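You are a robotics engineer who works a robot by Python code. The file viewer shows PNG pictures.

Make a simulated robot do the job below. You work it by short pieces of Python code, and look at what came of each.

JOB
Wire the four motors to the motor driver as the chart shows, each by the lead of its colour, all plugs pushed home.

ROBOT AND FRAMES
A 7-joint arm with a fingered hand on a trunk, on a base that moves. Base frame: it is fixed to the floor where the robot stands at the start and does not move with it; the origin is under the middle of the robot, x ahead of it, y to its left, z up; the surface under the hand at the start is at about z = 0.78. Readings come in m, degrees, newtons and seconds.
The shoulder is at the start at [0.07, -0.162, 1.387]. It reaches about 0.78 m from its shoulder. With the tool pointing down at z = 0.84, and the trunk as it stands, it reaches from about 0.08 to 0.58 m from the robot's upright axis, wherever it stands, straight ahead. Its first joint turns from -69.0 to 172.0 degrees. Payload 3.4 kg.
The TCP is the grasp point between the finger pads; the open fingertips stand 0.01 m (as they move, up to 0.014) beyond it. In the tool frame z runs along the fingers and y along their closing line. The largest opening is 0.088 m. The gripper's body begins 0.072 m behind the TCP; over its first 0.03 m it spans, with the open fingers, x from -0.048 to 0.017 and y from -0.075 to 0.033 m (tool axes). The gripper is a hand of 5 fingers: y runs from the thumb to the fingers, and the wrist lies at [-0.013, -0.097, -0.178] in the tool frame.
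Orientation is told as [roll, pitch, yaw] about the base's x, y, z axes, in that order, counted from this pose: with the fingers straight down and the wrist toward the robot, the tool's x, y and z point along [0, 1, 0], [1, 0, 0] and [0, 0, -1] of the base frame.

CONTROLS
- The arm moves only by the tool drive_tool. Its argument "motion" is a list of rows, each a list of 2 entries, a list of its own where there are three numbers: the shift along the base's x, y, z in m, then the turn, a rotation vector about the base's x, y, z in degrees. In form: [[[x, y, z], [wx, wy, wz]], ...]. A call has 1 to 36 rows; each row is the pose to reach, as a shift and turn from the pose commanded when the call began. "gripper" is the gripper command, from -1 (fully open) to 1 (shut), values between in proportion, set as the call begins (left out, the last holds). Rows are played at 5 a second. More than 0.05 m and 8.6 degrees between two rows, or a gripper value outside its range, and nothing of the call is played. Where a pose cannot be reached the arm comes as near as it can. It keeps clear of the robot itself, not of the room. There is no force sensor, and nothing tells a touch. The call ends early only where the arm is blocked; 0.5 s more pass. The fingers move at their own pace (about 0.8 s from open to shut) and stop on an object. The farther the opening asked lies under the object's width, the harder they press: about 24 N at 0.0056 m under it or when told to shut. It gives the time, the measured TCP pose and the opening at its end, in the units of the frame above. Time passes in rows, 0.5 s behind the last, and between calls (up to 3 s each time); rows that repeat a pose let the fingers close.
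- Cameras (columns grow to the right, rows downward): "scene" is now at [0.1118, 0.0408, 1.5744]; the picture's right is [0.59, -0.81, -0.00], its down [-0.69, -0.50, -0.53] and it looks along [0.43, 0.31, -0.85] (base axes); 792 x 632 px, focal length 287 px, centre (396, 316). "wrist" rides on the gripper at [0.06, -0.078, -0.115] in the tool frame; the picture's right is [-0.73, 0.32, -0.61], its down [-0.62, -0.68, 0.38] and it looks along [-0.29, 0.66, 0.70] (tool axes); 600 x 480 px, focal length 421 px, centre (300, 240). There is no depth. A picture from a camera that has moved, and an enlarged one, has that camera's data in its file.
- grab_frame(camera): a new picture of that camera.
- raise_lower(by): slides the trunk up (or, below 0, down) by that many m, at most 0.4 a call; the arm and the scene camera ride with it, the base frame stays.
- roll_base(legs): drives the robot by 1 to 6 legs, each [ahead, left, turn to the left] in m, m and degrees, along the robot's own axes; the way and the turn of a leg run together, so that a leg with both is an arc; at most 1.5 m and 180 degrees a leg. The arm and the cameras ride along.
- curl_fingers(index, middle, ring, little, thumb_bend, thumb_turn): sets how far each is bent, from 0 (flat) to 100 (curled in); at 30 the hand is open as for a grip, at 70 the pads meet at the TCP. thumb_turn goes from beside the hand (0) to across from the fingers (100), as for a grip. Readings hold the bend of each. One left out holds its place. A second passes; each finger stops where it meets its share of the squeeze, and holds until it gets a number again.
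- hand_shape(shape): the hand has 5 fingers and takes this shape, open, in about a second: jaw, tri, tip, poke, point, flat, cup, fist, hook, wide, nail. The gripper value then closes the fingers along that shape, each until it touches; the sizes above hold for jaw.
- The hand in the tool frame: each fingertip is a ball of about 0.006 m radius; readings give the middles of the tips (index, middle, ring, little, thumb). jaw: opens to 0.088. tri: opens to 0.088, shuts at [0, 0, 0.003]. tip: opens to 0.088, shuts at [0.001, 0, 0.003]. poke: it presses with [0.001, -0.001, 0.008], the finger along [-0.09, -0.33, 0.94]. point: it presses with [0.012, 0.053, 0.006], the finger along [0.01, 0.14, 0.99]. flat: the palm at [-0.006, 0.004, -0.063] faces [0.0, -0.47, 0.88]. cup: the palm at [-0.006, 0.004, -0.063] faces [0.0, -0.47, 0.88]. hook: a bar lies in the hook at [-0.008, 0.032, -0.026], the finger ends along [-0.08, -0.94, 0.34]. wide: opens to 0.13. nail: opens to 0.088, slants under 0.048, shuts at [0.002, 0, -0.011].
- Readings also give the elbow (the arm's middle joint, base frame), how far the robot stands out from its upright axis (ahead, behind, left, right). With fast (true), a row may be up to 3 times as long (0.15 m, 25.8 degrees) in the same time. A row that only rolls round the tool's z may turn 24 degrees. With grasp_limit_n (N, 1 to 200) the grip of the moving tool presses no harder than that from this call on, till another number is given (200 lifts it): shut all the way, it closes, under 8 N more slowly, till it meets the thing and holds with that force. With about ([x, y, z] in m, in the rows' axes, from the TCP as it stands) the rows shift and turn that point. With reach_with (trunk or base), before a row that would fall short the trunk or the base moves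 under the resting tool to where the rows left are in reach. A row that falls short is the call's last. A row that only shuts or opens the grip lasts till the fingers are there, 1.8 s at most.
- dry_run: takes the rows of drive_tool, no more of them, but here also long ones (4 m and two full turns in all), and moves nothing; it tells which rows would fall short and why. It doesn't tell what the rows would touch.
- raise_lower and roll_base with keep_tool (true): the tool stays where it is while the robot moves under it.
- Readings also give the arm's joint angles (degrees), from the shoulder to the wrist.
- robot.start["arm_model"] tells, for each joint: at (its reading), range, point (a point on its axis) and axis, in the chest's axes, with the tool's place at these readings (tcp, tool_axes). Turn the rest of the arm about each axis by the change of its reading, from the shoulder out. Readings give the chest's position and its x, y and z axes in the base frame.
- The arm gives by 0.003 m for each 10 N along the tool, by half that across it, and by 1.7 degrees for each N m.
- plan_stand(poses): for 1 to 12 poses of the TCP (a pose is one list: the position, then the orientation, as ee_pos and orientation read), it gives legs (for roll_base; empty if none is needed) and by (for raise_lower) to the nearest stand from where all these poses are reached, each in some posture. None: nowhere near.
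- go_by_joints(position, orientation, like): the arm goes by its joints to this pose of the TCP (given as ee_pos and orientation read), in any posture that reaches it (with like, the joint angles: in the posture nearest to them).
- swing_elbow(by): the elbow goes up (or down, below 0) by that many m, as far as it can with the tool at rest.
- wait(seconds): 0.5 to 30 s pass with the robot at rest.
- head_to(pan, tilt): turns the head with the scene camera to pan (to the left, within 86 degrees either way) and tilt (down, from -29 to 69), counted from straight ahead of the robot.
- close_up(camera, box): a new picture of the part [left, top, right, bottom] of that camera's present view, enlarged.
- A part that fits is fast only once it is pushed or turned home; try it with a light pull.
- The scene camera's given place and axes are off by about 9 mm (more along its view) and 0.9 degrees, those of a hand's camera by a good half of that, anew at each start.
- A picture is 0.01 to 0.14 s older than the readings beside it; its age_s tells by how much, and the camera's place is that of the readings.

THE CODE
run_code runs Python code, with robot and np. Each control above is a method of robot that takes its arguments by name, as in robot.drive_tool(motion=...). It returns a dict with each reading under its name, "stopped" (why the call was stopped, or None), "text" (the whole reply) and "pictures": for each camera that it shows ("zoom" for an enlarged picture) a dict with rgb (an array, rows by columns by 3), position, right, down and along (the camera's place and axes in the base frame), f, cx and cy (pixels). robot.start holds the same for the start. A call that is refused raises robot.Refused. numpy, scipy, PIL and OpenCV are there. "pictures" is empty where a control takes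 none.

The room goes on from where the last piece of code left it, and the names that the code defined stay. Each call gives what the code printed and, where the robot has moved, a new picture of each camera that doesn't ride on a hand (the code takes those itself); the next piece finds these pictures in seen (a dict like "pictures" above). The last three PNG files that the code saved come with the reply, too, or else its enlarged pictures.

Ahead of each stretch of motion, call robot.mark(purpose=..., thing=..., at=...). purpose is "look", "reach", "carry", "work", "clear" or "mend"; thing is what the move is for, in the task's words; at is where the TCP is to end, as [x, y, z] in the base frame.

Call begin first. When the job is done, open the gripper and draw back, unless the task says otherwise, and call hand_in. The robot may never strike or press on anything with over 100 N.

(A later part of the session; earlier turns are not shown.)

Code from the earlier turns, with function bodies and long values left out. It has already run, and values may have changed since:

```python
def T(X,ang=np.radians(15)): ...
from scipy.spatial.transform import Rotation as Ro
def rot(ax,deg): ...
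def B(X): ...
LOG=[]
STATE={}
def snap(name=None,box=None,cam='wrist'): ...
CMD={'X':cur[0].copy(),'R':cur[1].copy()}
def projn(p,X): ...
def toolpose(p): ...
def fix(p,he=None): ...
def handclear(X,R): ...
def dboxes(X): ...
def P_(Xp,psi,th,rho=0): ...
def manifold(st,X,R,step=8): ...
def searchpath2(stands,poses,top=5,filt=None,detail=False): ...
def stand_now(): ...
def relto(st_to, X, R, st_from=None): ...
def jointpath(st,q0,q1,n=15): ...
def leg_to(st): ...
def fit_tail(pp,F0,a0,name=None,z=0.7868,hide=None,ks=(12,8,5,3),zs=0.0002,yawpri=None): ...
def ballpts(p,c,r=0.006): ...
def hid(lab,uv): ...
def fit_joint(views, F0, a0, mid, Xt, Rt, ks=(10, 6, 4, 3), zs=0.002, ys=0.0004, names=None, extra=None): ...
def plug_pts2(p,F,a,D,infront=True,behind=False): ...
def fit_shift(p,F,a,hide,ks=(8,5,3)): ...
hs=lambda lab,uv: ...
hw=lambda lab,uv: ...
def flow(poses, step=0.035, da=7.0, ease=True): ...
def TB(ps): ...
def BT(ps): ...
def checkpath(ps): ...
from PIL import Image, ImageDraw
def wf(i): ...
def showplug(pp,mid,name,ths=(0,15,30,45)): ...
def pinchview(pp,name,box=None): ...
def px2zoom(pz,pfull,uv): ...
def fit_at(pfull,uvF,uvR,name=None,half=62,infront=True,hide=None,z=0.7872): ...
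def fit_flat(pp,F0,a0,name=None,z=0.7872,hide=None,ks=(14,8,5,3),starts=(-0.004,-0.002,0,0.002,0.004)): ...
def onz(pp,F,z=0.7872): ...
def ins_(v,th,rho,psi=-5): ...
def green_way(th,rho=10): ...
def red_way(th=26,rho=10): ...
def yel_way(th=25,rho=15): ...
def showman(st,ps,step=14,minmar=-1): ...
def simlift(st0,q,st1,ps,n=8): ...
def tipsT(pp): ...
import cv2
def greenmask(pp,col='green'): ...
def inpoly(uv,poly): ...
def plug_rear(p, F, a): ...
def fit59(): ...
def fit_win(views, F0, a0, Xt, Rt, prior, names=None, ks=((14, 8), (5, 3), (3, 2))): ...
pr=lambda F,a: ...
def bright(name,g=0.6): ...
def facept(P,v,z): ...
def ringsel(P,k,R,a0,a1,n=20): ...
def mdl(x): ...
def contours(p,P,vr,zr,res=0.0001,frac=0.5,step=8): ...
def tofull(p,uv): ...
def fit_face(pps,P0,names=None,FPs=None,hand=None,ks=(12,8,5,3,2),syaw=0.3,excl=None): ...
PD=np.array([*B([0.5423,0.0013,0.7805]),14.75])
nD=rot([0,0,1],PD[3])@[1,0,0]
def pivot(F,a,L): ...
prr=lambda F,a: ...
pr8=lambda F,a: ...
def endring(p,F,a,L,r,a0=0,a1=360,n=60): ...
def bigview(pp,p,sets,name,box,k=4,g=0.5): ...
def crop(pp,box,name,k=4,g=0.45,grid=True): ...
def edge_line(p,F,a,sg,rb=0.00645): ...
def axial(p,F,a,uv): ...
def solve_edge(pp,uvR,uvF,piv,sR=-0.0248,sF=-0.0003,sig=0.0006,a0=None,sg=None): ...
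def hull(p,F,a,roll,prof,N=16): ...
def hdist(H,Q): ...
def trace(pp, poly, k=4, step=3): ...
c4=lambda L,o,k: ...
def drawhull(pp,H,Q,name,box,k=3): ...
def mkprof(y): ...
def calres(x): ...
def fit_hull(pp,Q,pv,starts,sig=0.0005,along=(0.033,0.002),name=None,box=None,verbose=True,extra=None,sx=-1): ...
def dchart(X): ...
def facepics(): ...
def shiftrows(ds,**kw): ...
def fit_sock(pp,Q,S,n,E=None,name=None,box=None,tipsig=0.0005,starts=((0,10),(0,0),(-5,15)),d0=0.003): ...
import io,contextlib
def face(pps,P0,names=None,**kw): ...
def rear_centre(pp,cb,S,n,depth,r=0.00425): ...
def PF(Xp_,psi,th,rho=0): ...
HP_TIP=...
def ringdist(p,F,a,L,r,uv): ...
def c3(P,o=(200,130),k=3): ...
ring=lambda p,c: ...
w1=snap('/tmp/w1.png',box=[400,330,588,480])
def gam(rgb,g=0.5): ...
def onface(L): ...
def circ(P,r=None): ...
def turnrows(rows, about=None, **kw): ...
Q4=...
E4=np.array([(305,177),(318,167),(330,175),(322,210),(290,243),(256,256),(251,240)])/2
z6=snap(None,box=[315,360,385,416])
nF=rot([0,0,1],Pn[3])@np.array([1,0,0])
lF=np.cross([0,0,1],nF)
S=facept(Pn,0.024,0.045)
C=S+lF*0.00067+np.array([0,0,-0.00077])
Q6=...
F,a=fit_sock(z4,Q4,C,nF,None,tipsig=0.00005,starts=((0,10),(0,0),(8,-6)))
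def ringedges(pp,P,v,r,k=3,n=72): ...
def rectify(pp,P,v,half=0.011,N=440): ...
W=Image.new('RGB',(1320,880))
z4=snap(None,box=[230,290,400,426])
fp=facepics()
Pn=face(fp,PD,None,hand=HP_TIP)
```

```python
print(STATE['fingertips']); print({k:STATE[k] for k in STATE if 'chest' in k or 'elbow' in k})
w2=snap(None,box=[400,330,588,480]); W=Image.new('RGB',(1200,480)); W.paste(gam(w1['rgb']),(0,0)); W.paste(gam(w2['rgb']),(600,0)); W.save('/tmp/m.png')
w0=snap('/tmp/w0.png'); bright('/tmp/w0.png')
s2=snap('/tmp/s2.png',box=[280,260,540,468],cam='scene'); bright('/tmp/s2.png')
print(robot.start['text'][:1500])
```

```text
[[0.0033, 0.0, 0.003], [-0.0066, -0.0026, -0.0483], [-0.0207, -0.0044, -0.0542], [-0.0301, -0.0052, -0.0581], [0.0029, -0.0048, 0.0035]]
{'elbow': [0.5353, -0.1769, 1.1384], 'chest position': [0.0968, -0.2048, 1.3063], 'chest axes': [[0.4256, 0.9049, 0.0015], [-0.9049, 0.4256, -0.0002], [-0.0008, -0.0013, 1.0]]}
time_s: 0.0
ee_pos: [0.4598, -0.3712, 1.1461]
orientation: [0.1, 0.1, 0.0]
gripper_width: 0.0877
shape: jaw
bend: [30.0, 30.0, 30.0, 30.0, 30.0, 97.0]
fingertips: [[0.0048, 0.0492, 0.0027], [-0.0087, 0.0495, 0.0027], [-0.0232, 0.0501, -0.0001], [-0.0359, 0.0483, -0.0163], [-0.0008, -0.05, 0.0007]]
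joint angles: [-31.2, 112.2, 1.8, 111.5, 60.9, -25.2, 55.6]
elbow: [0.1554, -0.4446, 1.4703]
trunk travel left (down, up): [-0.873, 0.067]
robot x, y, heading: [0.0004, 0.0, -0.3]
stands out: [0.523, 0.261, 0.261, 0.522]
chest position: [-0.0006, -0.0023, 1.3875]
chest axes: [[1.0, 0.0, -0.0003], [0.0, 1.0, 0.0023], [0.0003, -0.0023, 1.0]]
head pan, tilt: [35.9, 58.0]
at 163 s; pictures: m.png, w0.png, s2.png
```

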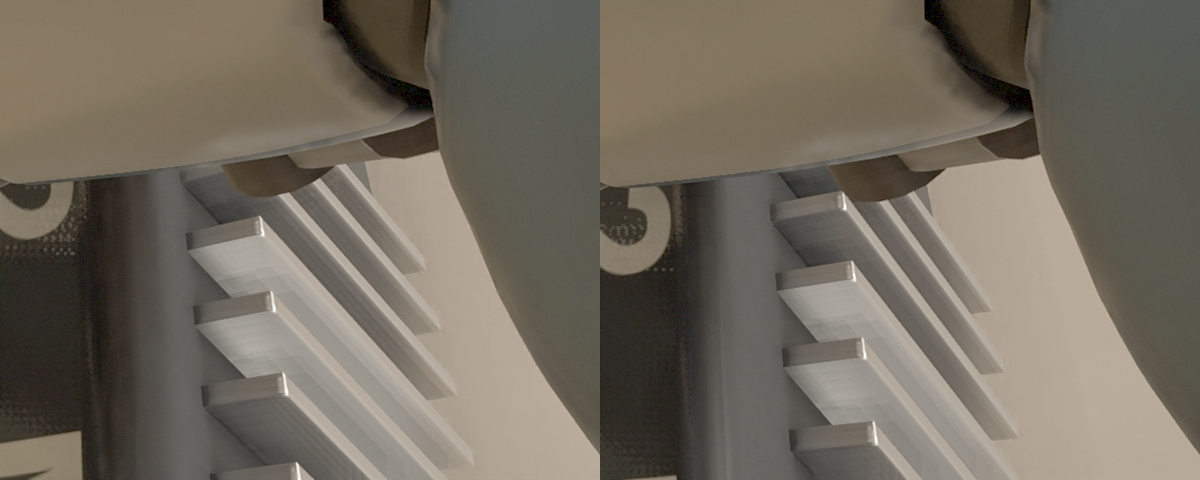

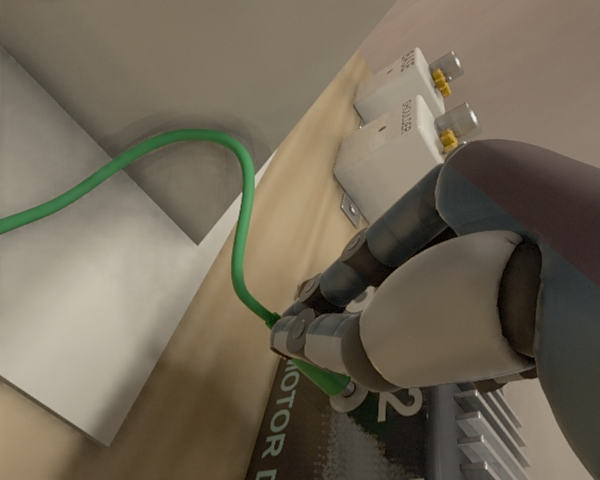

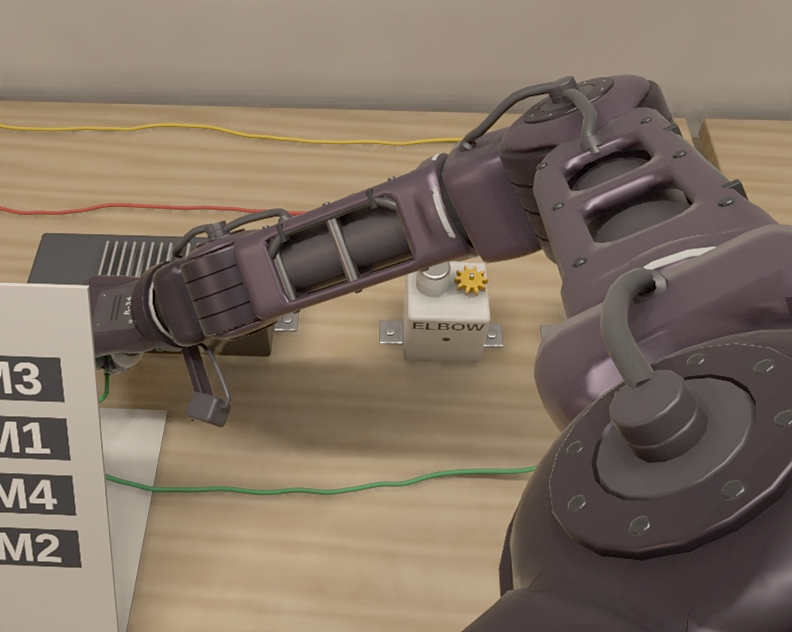

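```python
full=[i for i,pp in enumerate(LOG) if pp['cam']=='wrist' and pp['f']<430 and i>=150]
print([(i,T(LOG[i]['tcp']).tolist(),(LOG[i]['tips'][3]*1000).round(1).tolist()) for i in full])
W=Image.new('RGB',(1600,1000))
for k,i in enumerate(full[-8:]):
    im=gam(LOG[i]['rgb']).crop((455,355,535,405)).resize((800,500),Image.BICUBIC).crop((0,125,800,375)); d=ImageDraw.Draw(im); d.text((5,5),str(i),fill='yellow')
    for x in range(0,800,100): d.line([x,0,x,250],fill='cyan')
    d.line([0,235,800,235],fill='cyan')
    W.paste(im,((k//4)*800,(k%4)*250))
W.save('/tmp/m.png')
```

```text
[(153, [0.6726932396071026, -0.27984117886204884, 0.8074], [-31.2, -6.8, -51.7]), (160, [0.4894486554154741, -0.02793033676818985, 0.8274], [-31.0, -5.9, -56.0]), (165, [0.49973428960030875, -0.007703232936554387, 0.9454], [-31.0, -5.9, -56.0]), (169, [0.49273260789111933, 0.08941827062081033, 0.9621], [-31.0, -5.9, -56.0]), (171, [0.48794435788985385, 0.13066293890563693, 0.9711], [-31.0, -5.9, -56.0]), (173, [0.49860082943097933, 0.03018100214935629, 0.8181], [-31.0, -5.9, -56.0]), (177, [0.49011677496531453, 0.018995707346641744, 0.8207], [-29.6, -5.9, -57.0]), (182, [0.5062057615541528, 0.028039739110417447, 0.821], [-31.4, -6.3, -55.5]), (194, [0.5177677710039755, 0.02752989846648165, 0.822], [-31.2, -4.5, -58.2]), (198, [0.5103920595471181, 0.02743566203413139, 0.8078], [-31.1, -7.1, -52.6]), (215, [0.5170019653783563, 0.028149205937589537, 0.809], [-30.6, -5.8, -54.4]), (219, [0.49965083809307076, 0.024826799892293788, 0.8213], [-30.3, -7.0, -51.6]), (226, [0.5034438307201085, 0.02391399819902287, 0.8248], [-30.3, -7.4, -52.4]), (245, [0.509334617936474, 0.02658019886129545, 0.831], [-31.1, -5.1, -56.4]), (262, [0.5100334293582509, 0.029188198592275946, 0.8302], [-30.1, -5.2, -58.1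])]
at 163 s; pictures: m.png
```

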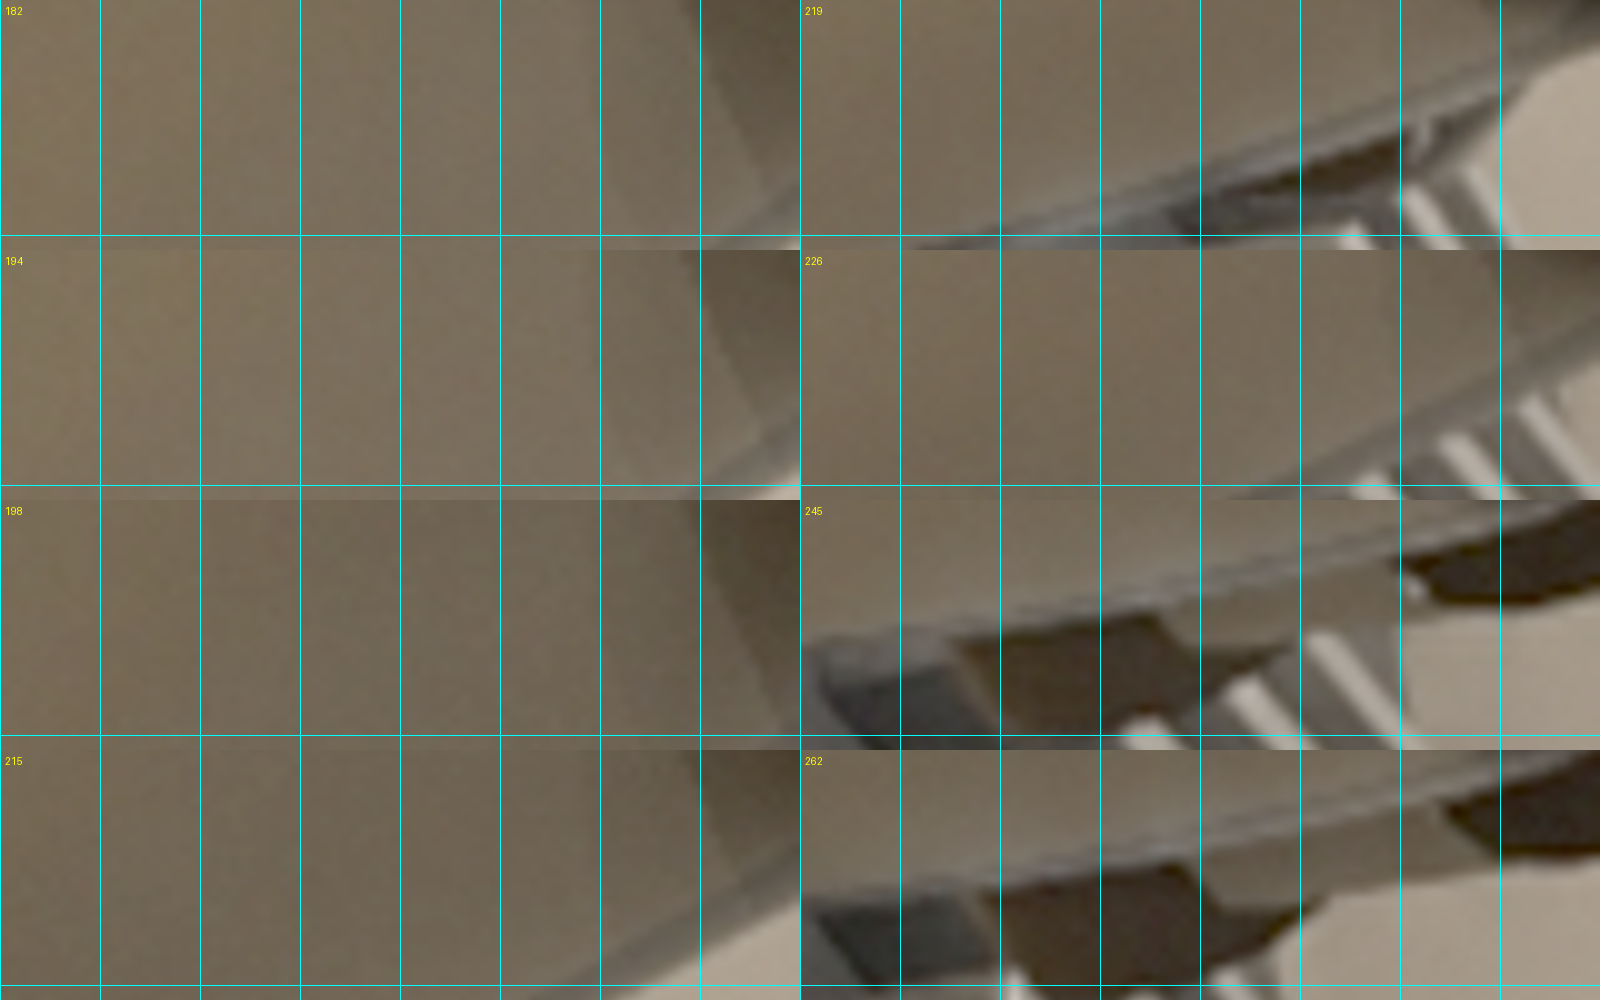

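```python
def TR(R): return np.array([T(R[:,i]) for i in range(3)]).T
for dth in (0,5,9,12):
    dR=Ro.from_rotvec(np.radians(B([0,-dth,0]))).as_matrix()
    for du in (0,0.007): print(dth,du,handclear(np.array([0.5108+du,0.029,0.8295]),TR(dR@CMD['R'])))
```

```text
0 0 {'cam': 53, 'bar': 77, 'little': 8, 'palm': 33, 'fing': 30}
0 0.007 {'cam': 59, 'bar': 83, 'little': 4, 'palm': 29, 'fing': 23}
5 0 {'cam': 50, 'bar': 74, 'little': 12, 'palm': 32, 'fing': 31}
5 0.007 {'cam': 55, 'bar': 79, 'little': 7, 'palm': 32, 'fing': 24}
9 0 {'cam': 48, 'bar': 71, 'little': 15, 'palm': 28, 'fing': 29}
9 0.007 {'cam': 53, 'bar': 76, 'little': 10, 'palm': 34, 'fing': 25}
12 0 {'cam': 47, 'bar': 70, 'little': 18, 'palm': 25, 'fing': 27}
12 0.007 {'cam': 52, 'bar': 75, 'little': 12, 'palm': 31, 'fing': 25}
at 163 s; pictures: none, as the robot has not moved
```

```python
r=turnrows([([-0.0015,0,0],[0,-2,0]),([-0.003,-0.0005,0.0003],[0,-4.5,0]),([-0.003,-0.001,0.0006],[0,-7,0]),([-0.003,-0.001,0.0008],[0,-9,0])],about=[0.003,-0.002,0.003])
z4=snap(None,box=[230,290,400,426]); print(tipsT(z4),z4['tips'][[0,4]],T(CMD['X']),T(toolpose(z4)[0]))
gam(z4['rgb']).resize((1200,960),Image.BICUBIC).save('/tmp/z4.png')
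fp=facepics(); Pn=face(fp,PD,None,hand=HP_TIP)
```

```text
t 164.2 stopped None tcp(T) [0.5096 0.0284 0.8309] ori [-20.0, -10.1, 107.2] w 0.0001 q [29.4, 49.3, -69.8, 89.3, 1.0, -21.2, 35.6]
   elbow(T) [ 0.4516 -0.3218  1.1168] base [0.0981, -0.2015, 64.7] chest z 1.3063 bend [71.0, 100.0, 100.0, 100.0, 70.0, 100.0]
(array([0.5075, 0.0304, 0.8271]), array([0.5084, 0.0249, 0.8265])) [[ 0.0029  0.001   0.0031]
 [ 0.0021 -0.0045  0.003 ]] [0.5156 0.0285 0.8302] [0.5092 0.0288 0.8307]
face [0.5424 0.0015 0.7799] 14.75 n [89, 229, 10] med 0.34 sd mm [0.05 0.06 0.05]
at 164 s; pictures: scene, z4.png
```

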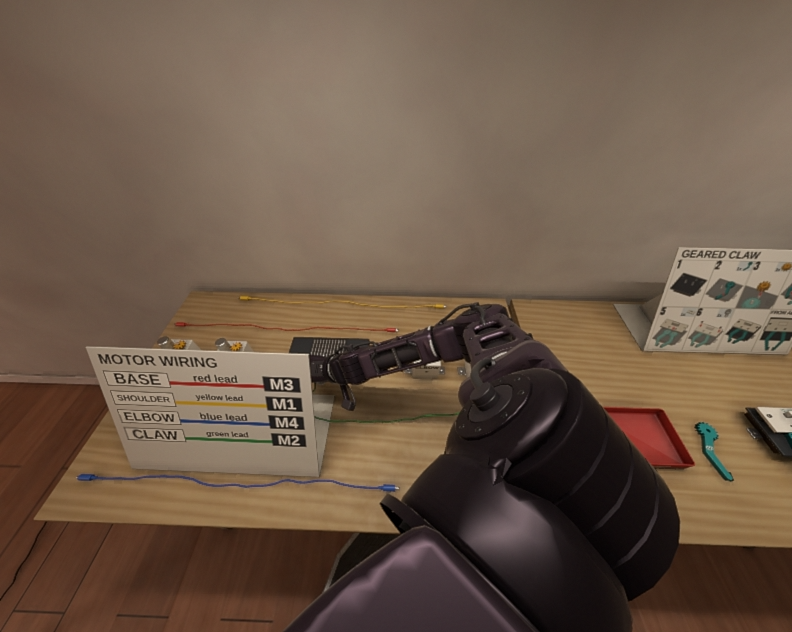

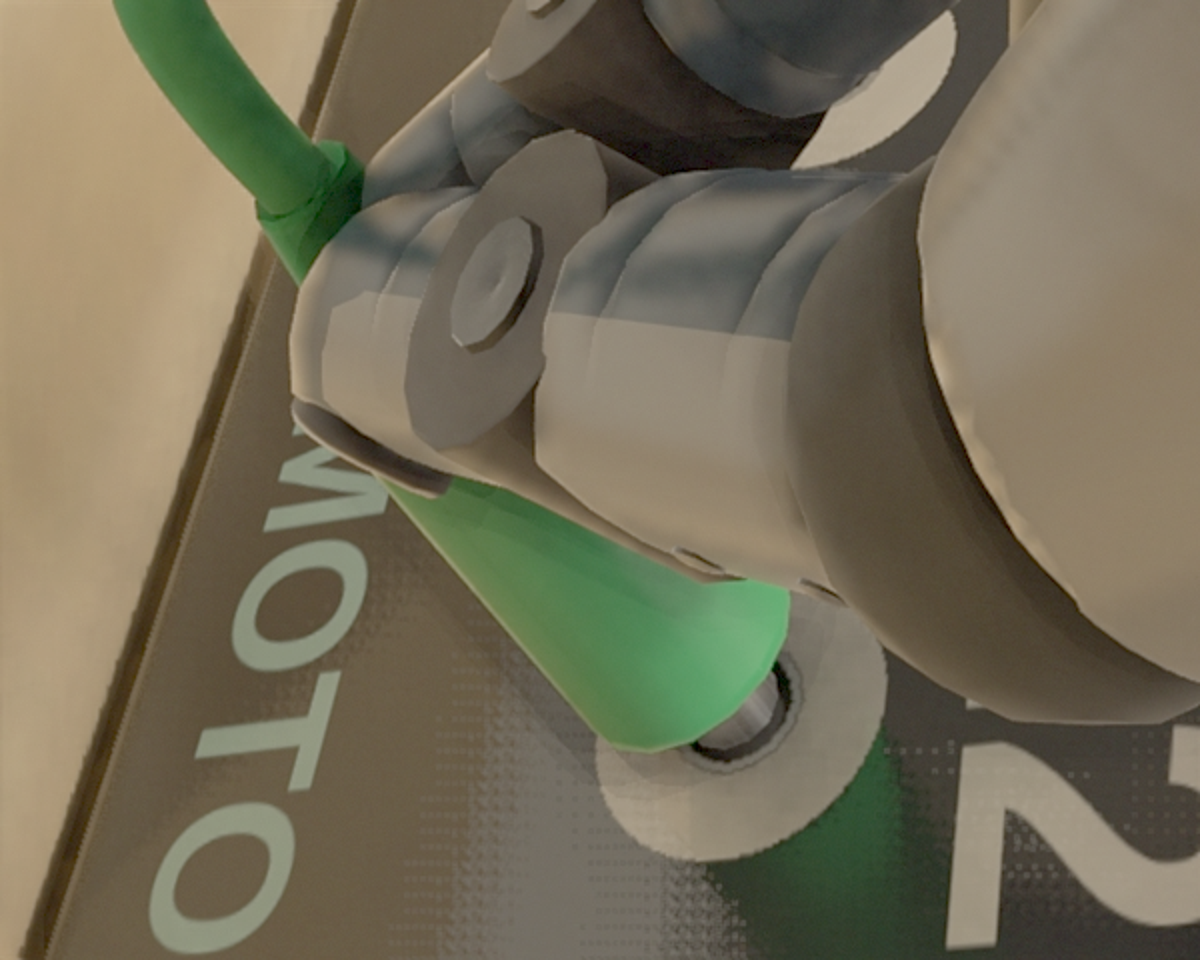

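```python
S2n=facept(Pn,0.024,0.045); print(T(S2n))
Q4=np.vstack([trace(z4,np.array(L)/2,k=3) for L in ([(385,486),(600,735)],[(612,746),(650,751),(700,738),(745,705),(775,660),(788,620),(788,595)])])
E4=np.array([(315,146),(335,140),(352,152),(342,178),(310,205),(275,222),(258,220),(256,203)])/2
F,a=fit_sock(z4,Q4,S2n,nD,E4,tipsig=0.0005,name='/tmp/a4.png',box=[100,50,520,420],starts=((0,10),(0,0),(8,-6)))
print('rear',T(F-0.026*a),'boot6',T(F-0.032*a))
z6=snap(None,box=[305,360,375,416]); gam(z6['rgb']).resize((1200,960),Image.BICUBIC).save('/tmp/z6.png')
rectify(z6,Pn,0.024,N=880).save('/tmp/r.png')
```

```text
[0.5425 0.0255 0.8249]
cost 7.01 tip depth/left/up mm [ 3.1 -0.3  0.4] yaw/pitch [-3.3  5.6]
cost 7.01 tip depth/left/up mm [ 3.1 -0.3  0.4] yaw/pitch [-3.3  5.6]
cost 7.01 tip depth/left/up mm [ 3.1 -0.3  0.4] yaw/pitch [-3.3  5.6]
rear [0.5108 0.0273 0.8219] boot6 [0.5049 0.0277 0.8214]
at 164 s; pictures: a4.png, z6.png, r.png
```

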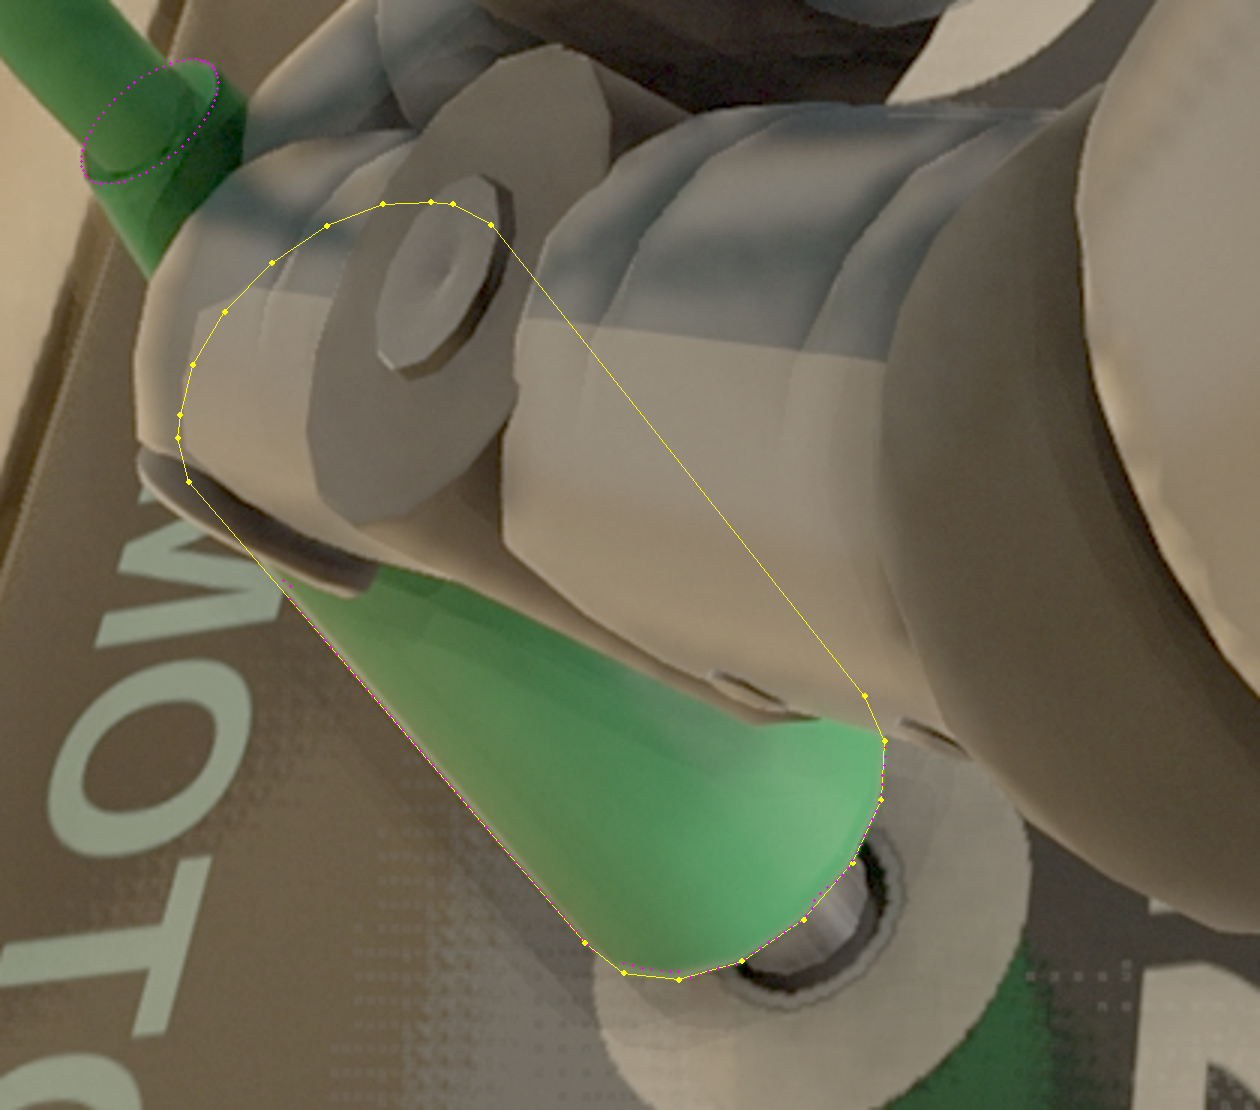

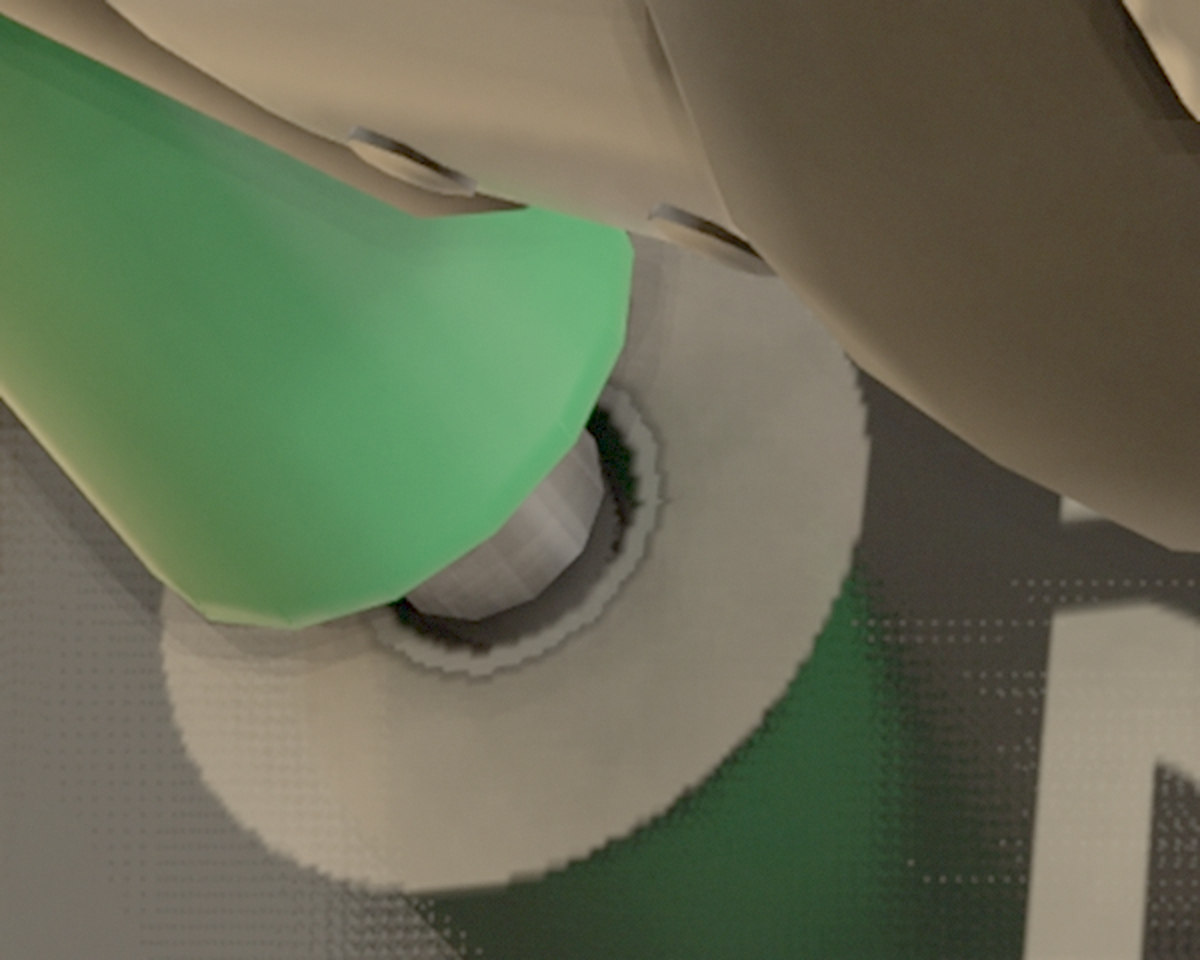

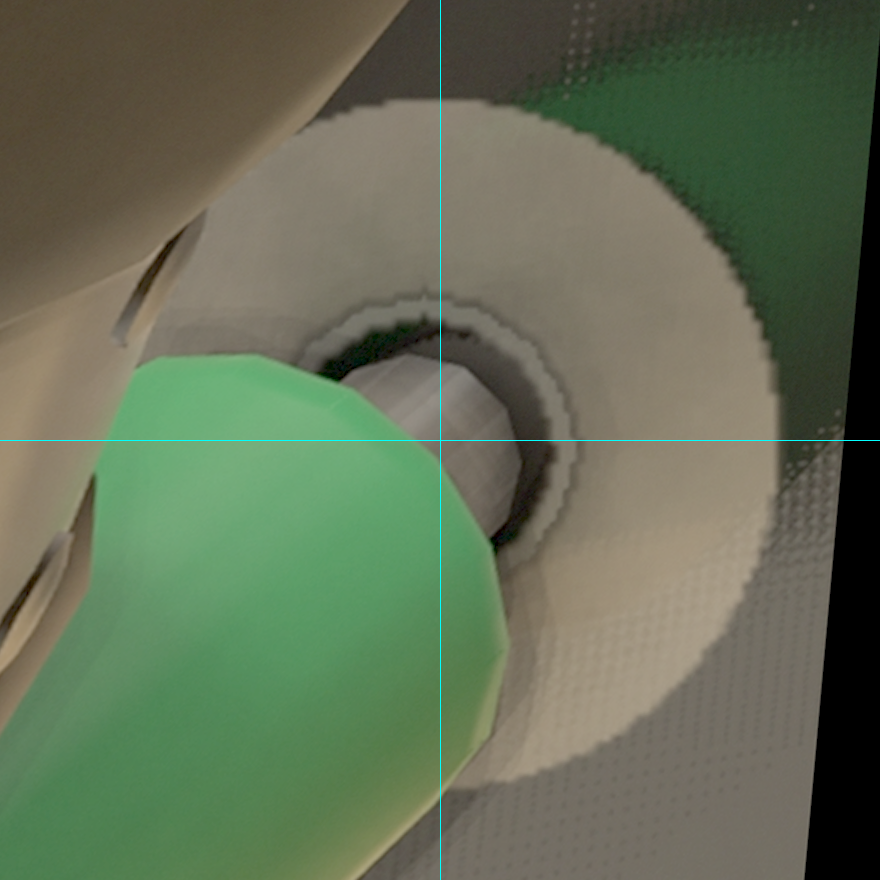

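```python
z4s=[i for i,pp in enumerate(LOG) if pp['cam']=='wrist' and abs(pp['f']-421*600/170)<8]; print(z4s)
W=Image.new('RGB',(1500,1000))
for k,i in enumerate(z4s):
    im=gam(LOG[i]['rgb']).crop((280,280,500,430)).resize((500,341),Image.BICUBIC); ImageDraw.Draw(im).text((5,5),str(i),fill='yellow'); W.paste(im,((k%3)*500,(k//3)*341))
W.crop((0,0,1500,682)).save('/tmp/m.png')
ST={}
ST['1']=(z4s[0],[0.5418,0.0016,0.7813],[[(465,529),(736,739)],[(742,742),(775,741),(815,715),(850,680),(866,650)]],[(313,200),(325,193),(340,200),(335,235),(305,270),(270,282),(264,268)])
ST['A']=(z4s[1],[0.5421,0.0012,0.7808],[[(450,494),(736,714)],[(742,718),(772,715),(812,690),(845,655),(866,618)]],[(302,170),(314,160),(328,166),(322,205),(292,240),(258,254),(251,241)])
ST['B']=(z4s[2],[0.5406,0.0015,0.7809],[[(442,505),(720,745)],[(726,749),(755,747),(800,722),(838,682),(862,640)]],[(305,177),(318,167),(330,175),(322,210),(290,243),(256,256),(251,240)])
ST['C']=(z4s[3],[0.5416,0.0015,0.7815],[[(430,503),(700,745)],[(706,751),(738,749),(785,724),(825,682),(850,632)]],[(303,163),(318,155),(330,165),(320,198),(288,230),(252,245),(247,230)])
ST['D']=(z4s[4],[0.5424,0.0015,0.7799],[[(385,486),(600,735)],[(612,746),(650,751),(700,738),(745,705),(775,660),(788,620),(788,595)]],[(315,146),(335,140),(352,152),(342,178),(310,205),(275,222),(258,220),(256,203)])
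for k,(i,P,Ls,E) in ST.items():
    pp=LOG[i]; Q=np.vstack([trace(pp,np.array(L)/2,k=3) for L in Ls]); S_=facept([*B(P),14.78],0.024,0.045)
    with contextlib.redirect_stdout(io.StringIO()) as f: F,a=fit_sock(pp,Q,S_-nD*0.0005,nD,np.array(E)/2,tipsig=0.0001,starts=((0,5),))
    ti,tt=tipsT(pp); rear=T(F-0.026*a)
    print(k,f.getvalue().split('\n')[0],'| tips-rear mm',((ti-rear)*1000).round(1),((tt-rear)*1000).round(1))
```

```text
[84, 239, 244, 252, 257, 264]
1 cost 11833.18 tip depth/left/up mm [4.8 0.8 2.1] yaw/pitch [ 6.1 -1.3] | tips-rear mm [ -32.2 -433.4   -2. ] [ -34.2 -420.4   -1.8]
A cost 44.76 tip depth/left/up mm [1.9 0.8 0.8] yaw/pitch [0.6 1. ] | tips-rear mm [-1.6  2.1  4.2] [-1.2 -4.   2.1]
B cost 58.69 tip depth/left/up mm [ 6.  -0.5  0.3] yaw/pitch [-0.8  6.3] | tips-rear mm [-2.9  3.1  4.8] [-2.5 -3.2  4.2]
C cost 19.07 tip depth/left/up mm [ 1.8 -0.4 -0.1] yaw/pitch [-2.8  7.5] | tips-rear mm [-2.1  3.8  3.4] [-1.7 -3.   3.2]
D cost 73.94 tip depth/left/up mm [-0.8 -0.6 -0.4] yaw/pitch [ 2.6 -3. ] | tips-rear mm [1.2 7.2 0.6] [ 1.8  2.5 -0.6]
at 164 s; pictures: m.png
```

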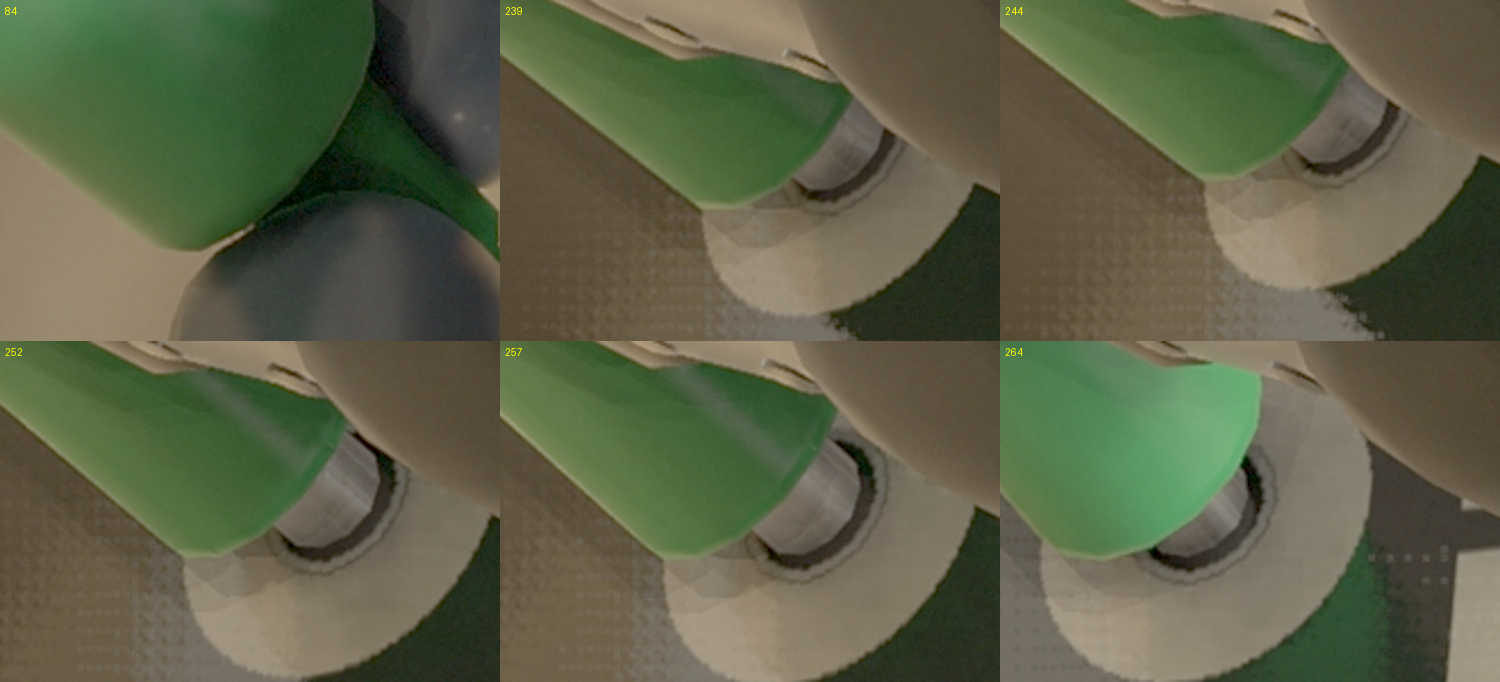

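```python
for k,i in zip('1ABCD',z4s[1:]):
    _,P,Ls,E=ST[k]
    pp=LOG[i]; Q=np.vstack([trace(pp,np.array(L)/2,k=3) for L in Ls]); S_=facept([*B(P),14.78],0.024,0.045)
    for sh in (0.0005,):
        with contextlib.redirect_stdout(io.StringIO()) as f: F,a=fit_sock(pp,Q,S_-nD*sh,nD,np.array(E)/2,tipsig=0.0001,starts=((0,5),))
        ti,tt=tipsT(pp); rear=T(F-0.026*a)
        print(k,f.getvalue().split('\n')[0],'| tips-rear mm',((ti-rear)*1000).round(1),((tt-rear)*1000).round(1))
```

```text
1 cost 3.00 tip depth/left/up mm [2.8 0.1 0. ] yaw/pitch [2.5 0.8] | tips-rear mm [-2.2  3.6  4.3] [-1.9 -2.4  2.2]
A cost 4.53 tip depth/left/up mm [2.7 0.1 0.1] yaw/pitch [1.8 2. ] | tips-rear mm [-1.   4.4  2.6] [-0.5 -1.9  1.9]
B cost 7.08 tip depth/left/up mm [ 2.8 -0.2  0.1] yaw/pitch [-1.6  5.3] | tips-rear mm [-1.9  4.2  2.5] [-1.5 -2.5  2.3]
C cost 6.69 tip depth/left/up mm [ 2.6 -0.1  0.1] yaw/pitch [-1.1  3.8] | tips-rear mm [-1.4  4.5  2.5] [-0.9 -0.2  1.3]
D cost 7.02 tip depth/left/up mm [ 3.7 -0.2  0.4] yaw/pitch [-3.4  5.7] | tips-rear mm [-3.5  2.9  5.2] [-2.6 -2.6  4.6]
at 164 s; pictures: none, as the robot has not moved
```

```python
r=shiftrows([[-0.0008,0.0005,-0.0017],[-0.001,0.001,-0.0034],[-0.001,0.0015,-0.005],[-0.001,0.002,-0.0062]])
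z4=snap(None,box=[230,290,400,426]); print(tipsT(z4),z4['tips'][[0,4]],T(CMD['X']),T(toolpose(z4)[0]))
gam(z4['rgb']).resize((1200,960),Image.BICUBIC).save('/tmp/z4.png')
fp=facepics(); Pn=face(fp,PD,None,hand=HP_TIP)
z6=snap(None,box=[305,350,375,406]); rectify(z6,Pn,0.024,N=880).save('/tmp/r.png')
```

```text
t 165.1 stopped None tcp(T) [0.509  0.0284 0.8267] ori [-20.2, -9.9, 107.5] w 0.0001 q [29.5, 48.6, -70.0, 88.2, 1.0, -20.8, 35.2]
   elbow(T) [ 0.4516 -0.3231  1.1184] base [0.0981, -0.2015, 64.7] chest z 1.3061 bend [71.0, 100.0, 100.0, 100.0, 70.0, 100.0]
(array([0.5071, 0.031 , 0.824 ]), array([0.508 , 0.0255, 0.8235])) [[ 0.0029  0.001   0.0031]
 [ 0.0021 -0.0045  0.003 ]] [0.5146 0.0305 0.824 ] [0.5088 0.0294 0.8277]
face [0.5415 0.0016 0.7812] 14.68 n [74, 216, 12] med 0.35 sd mm [0.05 0.05 0.05]
at 165 s; pictures: scene, z4.png, r.png
```

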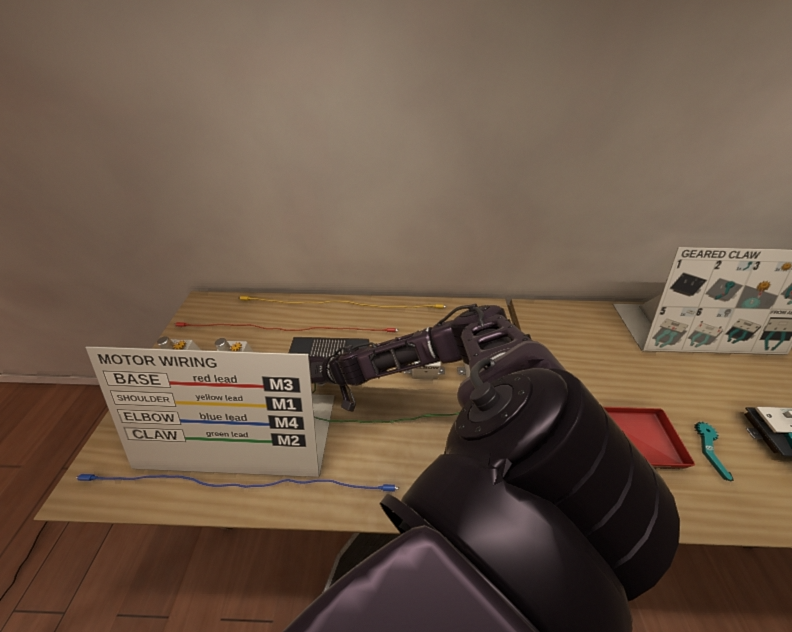

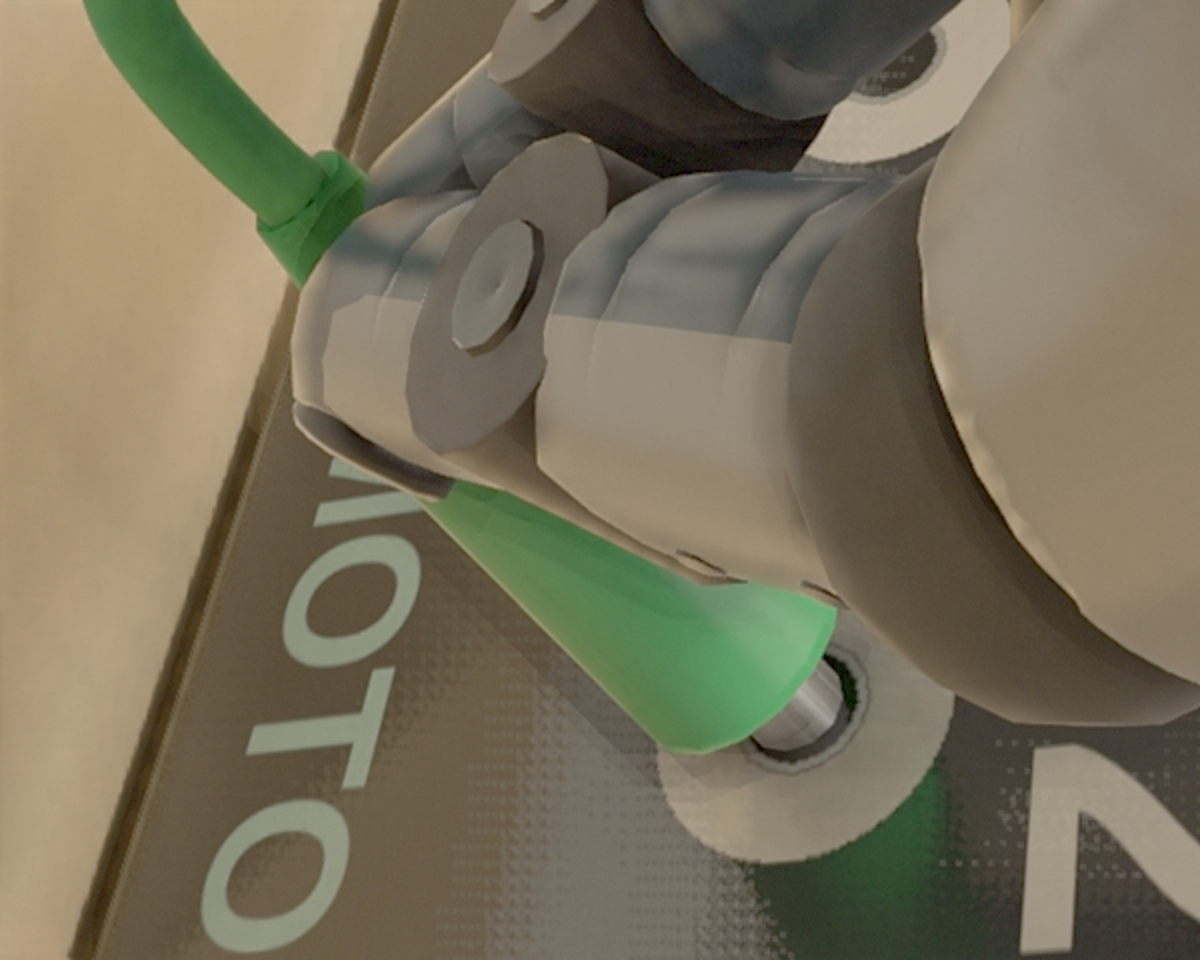

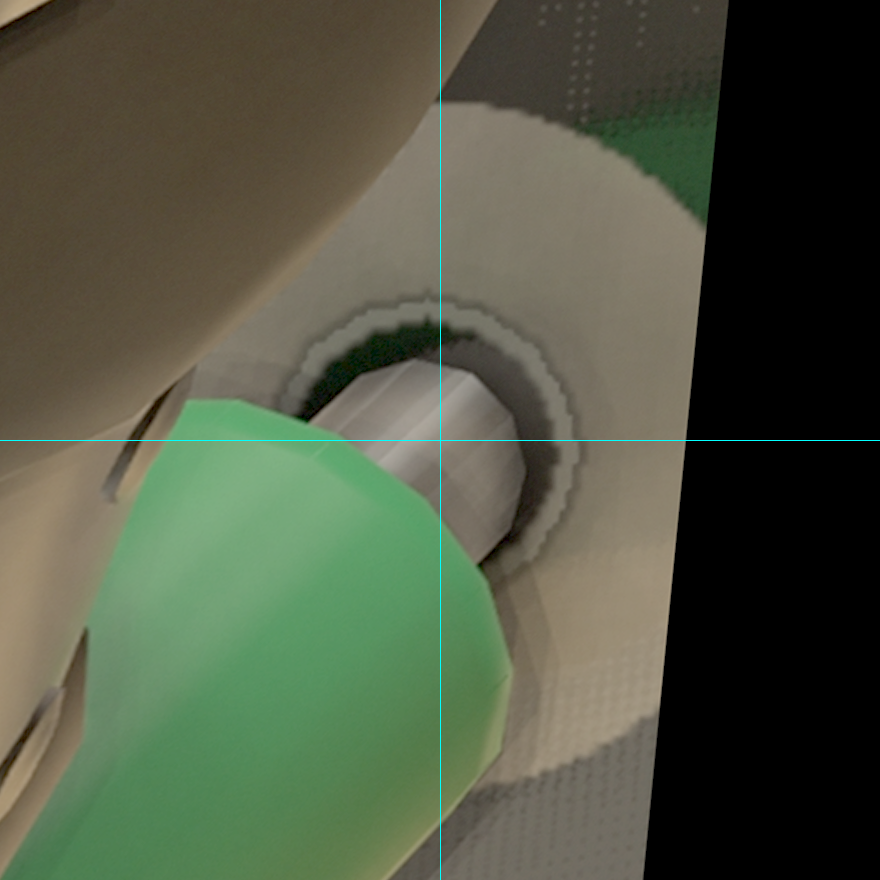

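```python
Q4=np.vstack([trace(z4,np.array(L)/2,k=3) for L in ([(425,509),(655,738)],[(668,749),(705,753),(755,735),(795,700),(822,655),(834,615)])])
E4=np.array([(316,156),(335,150),(347,160),(335,190),(303,220),(268,233),(257,228),(257,215)])/2
S_=facept(Pn,0.024,0.045)
F,a=fit_sock(z4,Q4,S_-nD*0.0005,nD,E4,tipsig=0.0001,name='/tmp/a4.png',box=[100,50,520,420],starts=((0,10),))
ti,tt=tipsT(z4); rear=T(F-0.026*a); print(rear,((ti-rear)*1000).round(1),((tt-rear)*1000).round(1))
# CLAW plug, at home, and the early tries there
W=Image.new('RGB',(1600,960))
for k,i in enumerate([52,53,55,56,59,60,62,63,64,66,68,99]):
    im=gam(LOG[i]['rgb']).resize((400,320)); ImageDraw.Draw(im).text((5,5),str(i)+' '+str(T(LOG[i]['tcp'])),fill='yellow'); W.paste(im,((k%4)*400,(k//4)*320))
W.save('/tmp/m.png')
```

```text
cost 6.68 tip depth/left/up mm [ 3.1 -0.2  0.5] yaw/pitch [-2.4 10.3]
cost 6.68 tip depth/left/up mm [ 3.1 -0.2  0.5] yaw/pitch [-2.4 10.3]
cost 6.68 tip depth/left/up mm [ 3.1 -0.2  0.5] yaw/pitch [-2.4 10.3]
[0.5099 0.0269 0.8204] [-2.8  4.   3.6] [-1.9 -1.4  3. ]
at 165 s; pictures: a4.png, m.png
```

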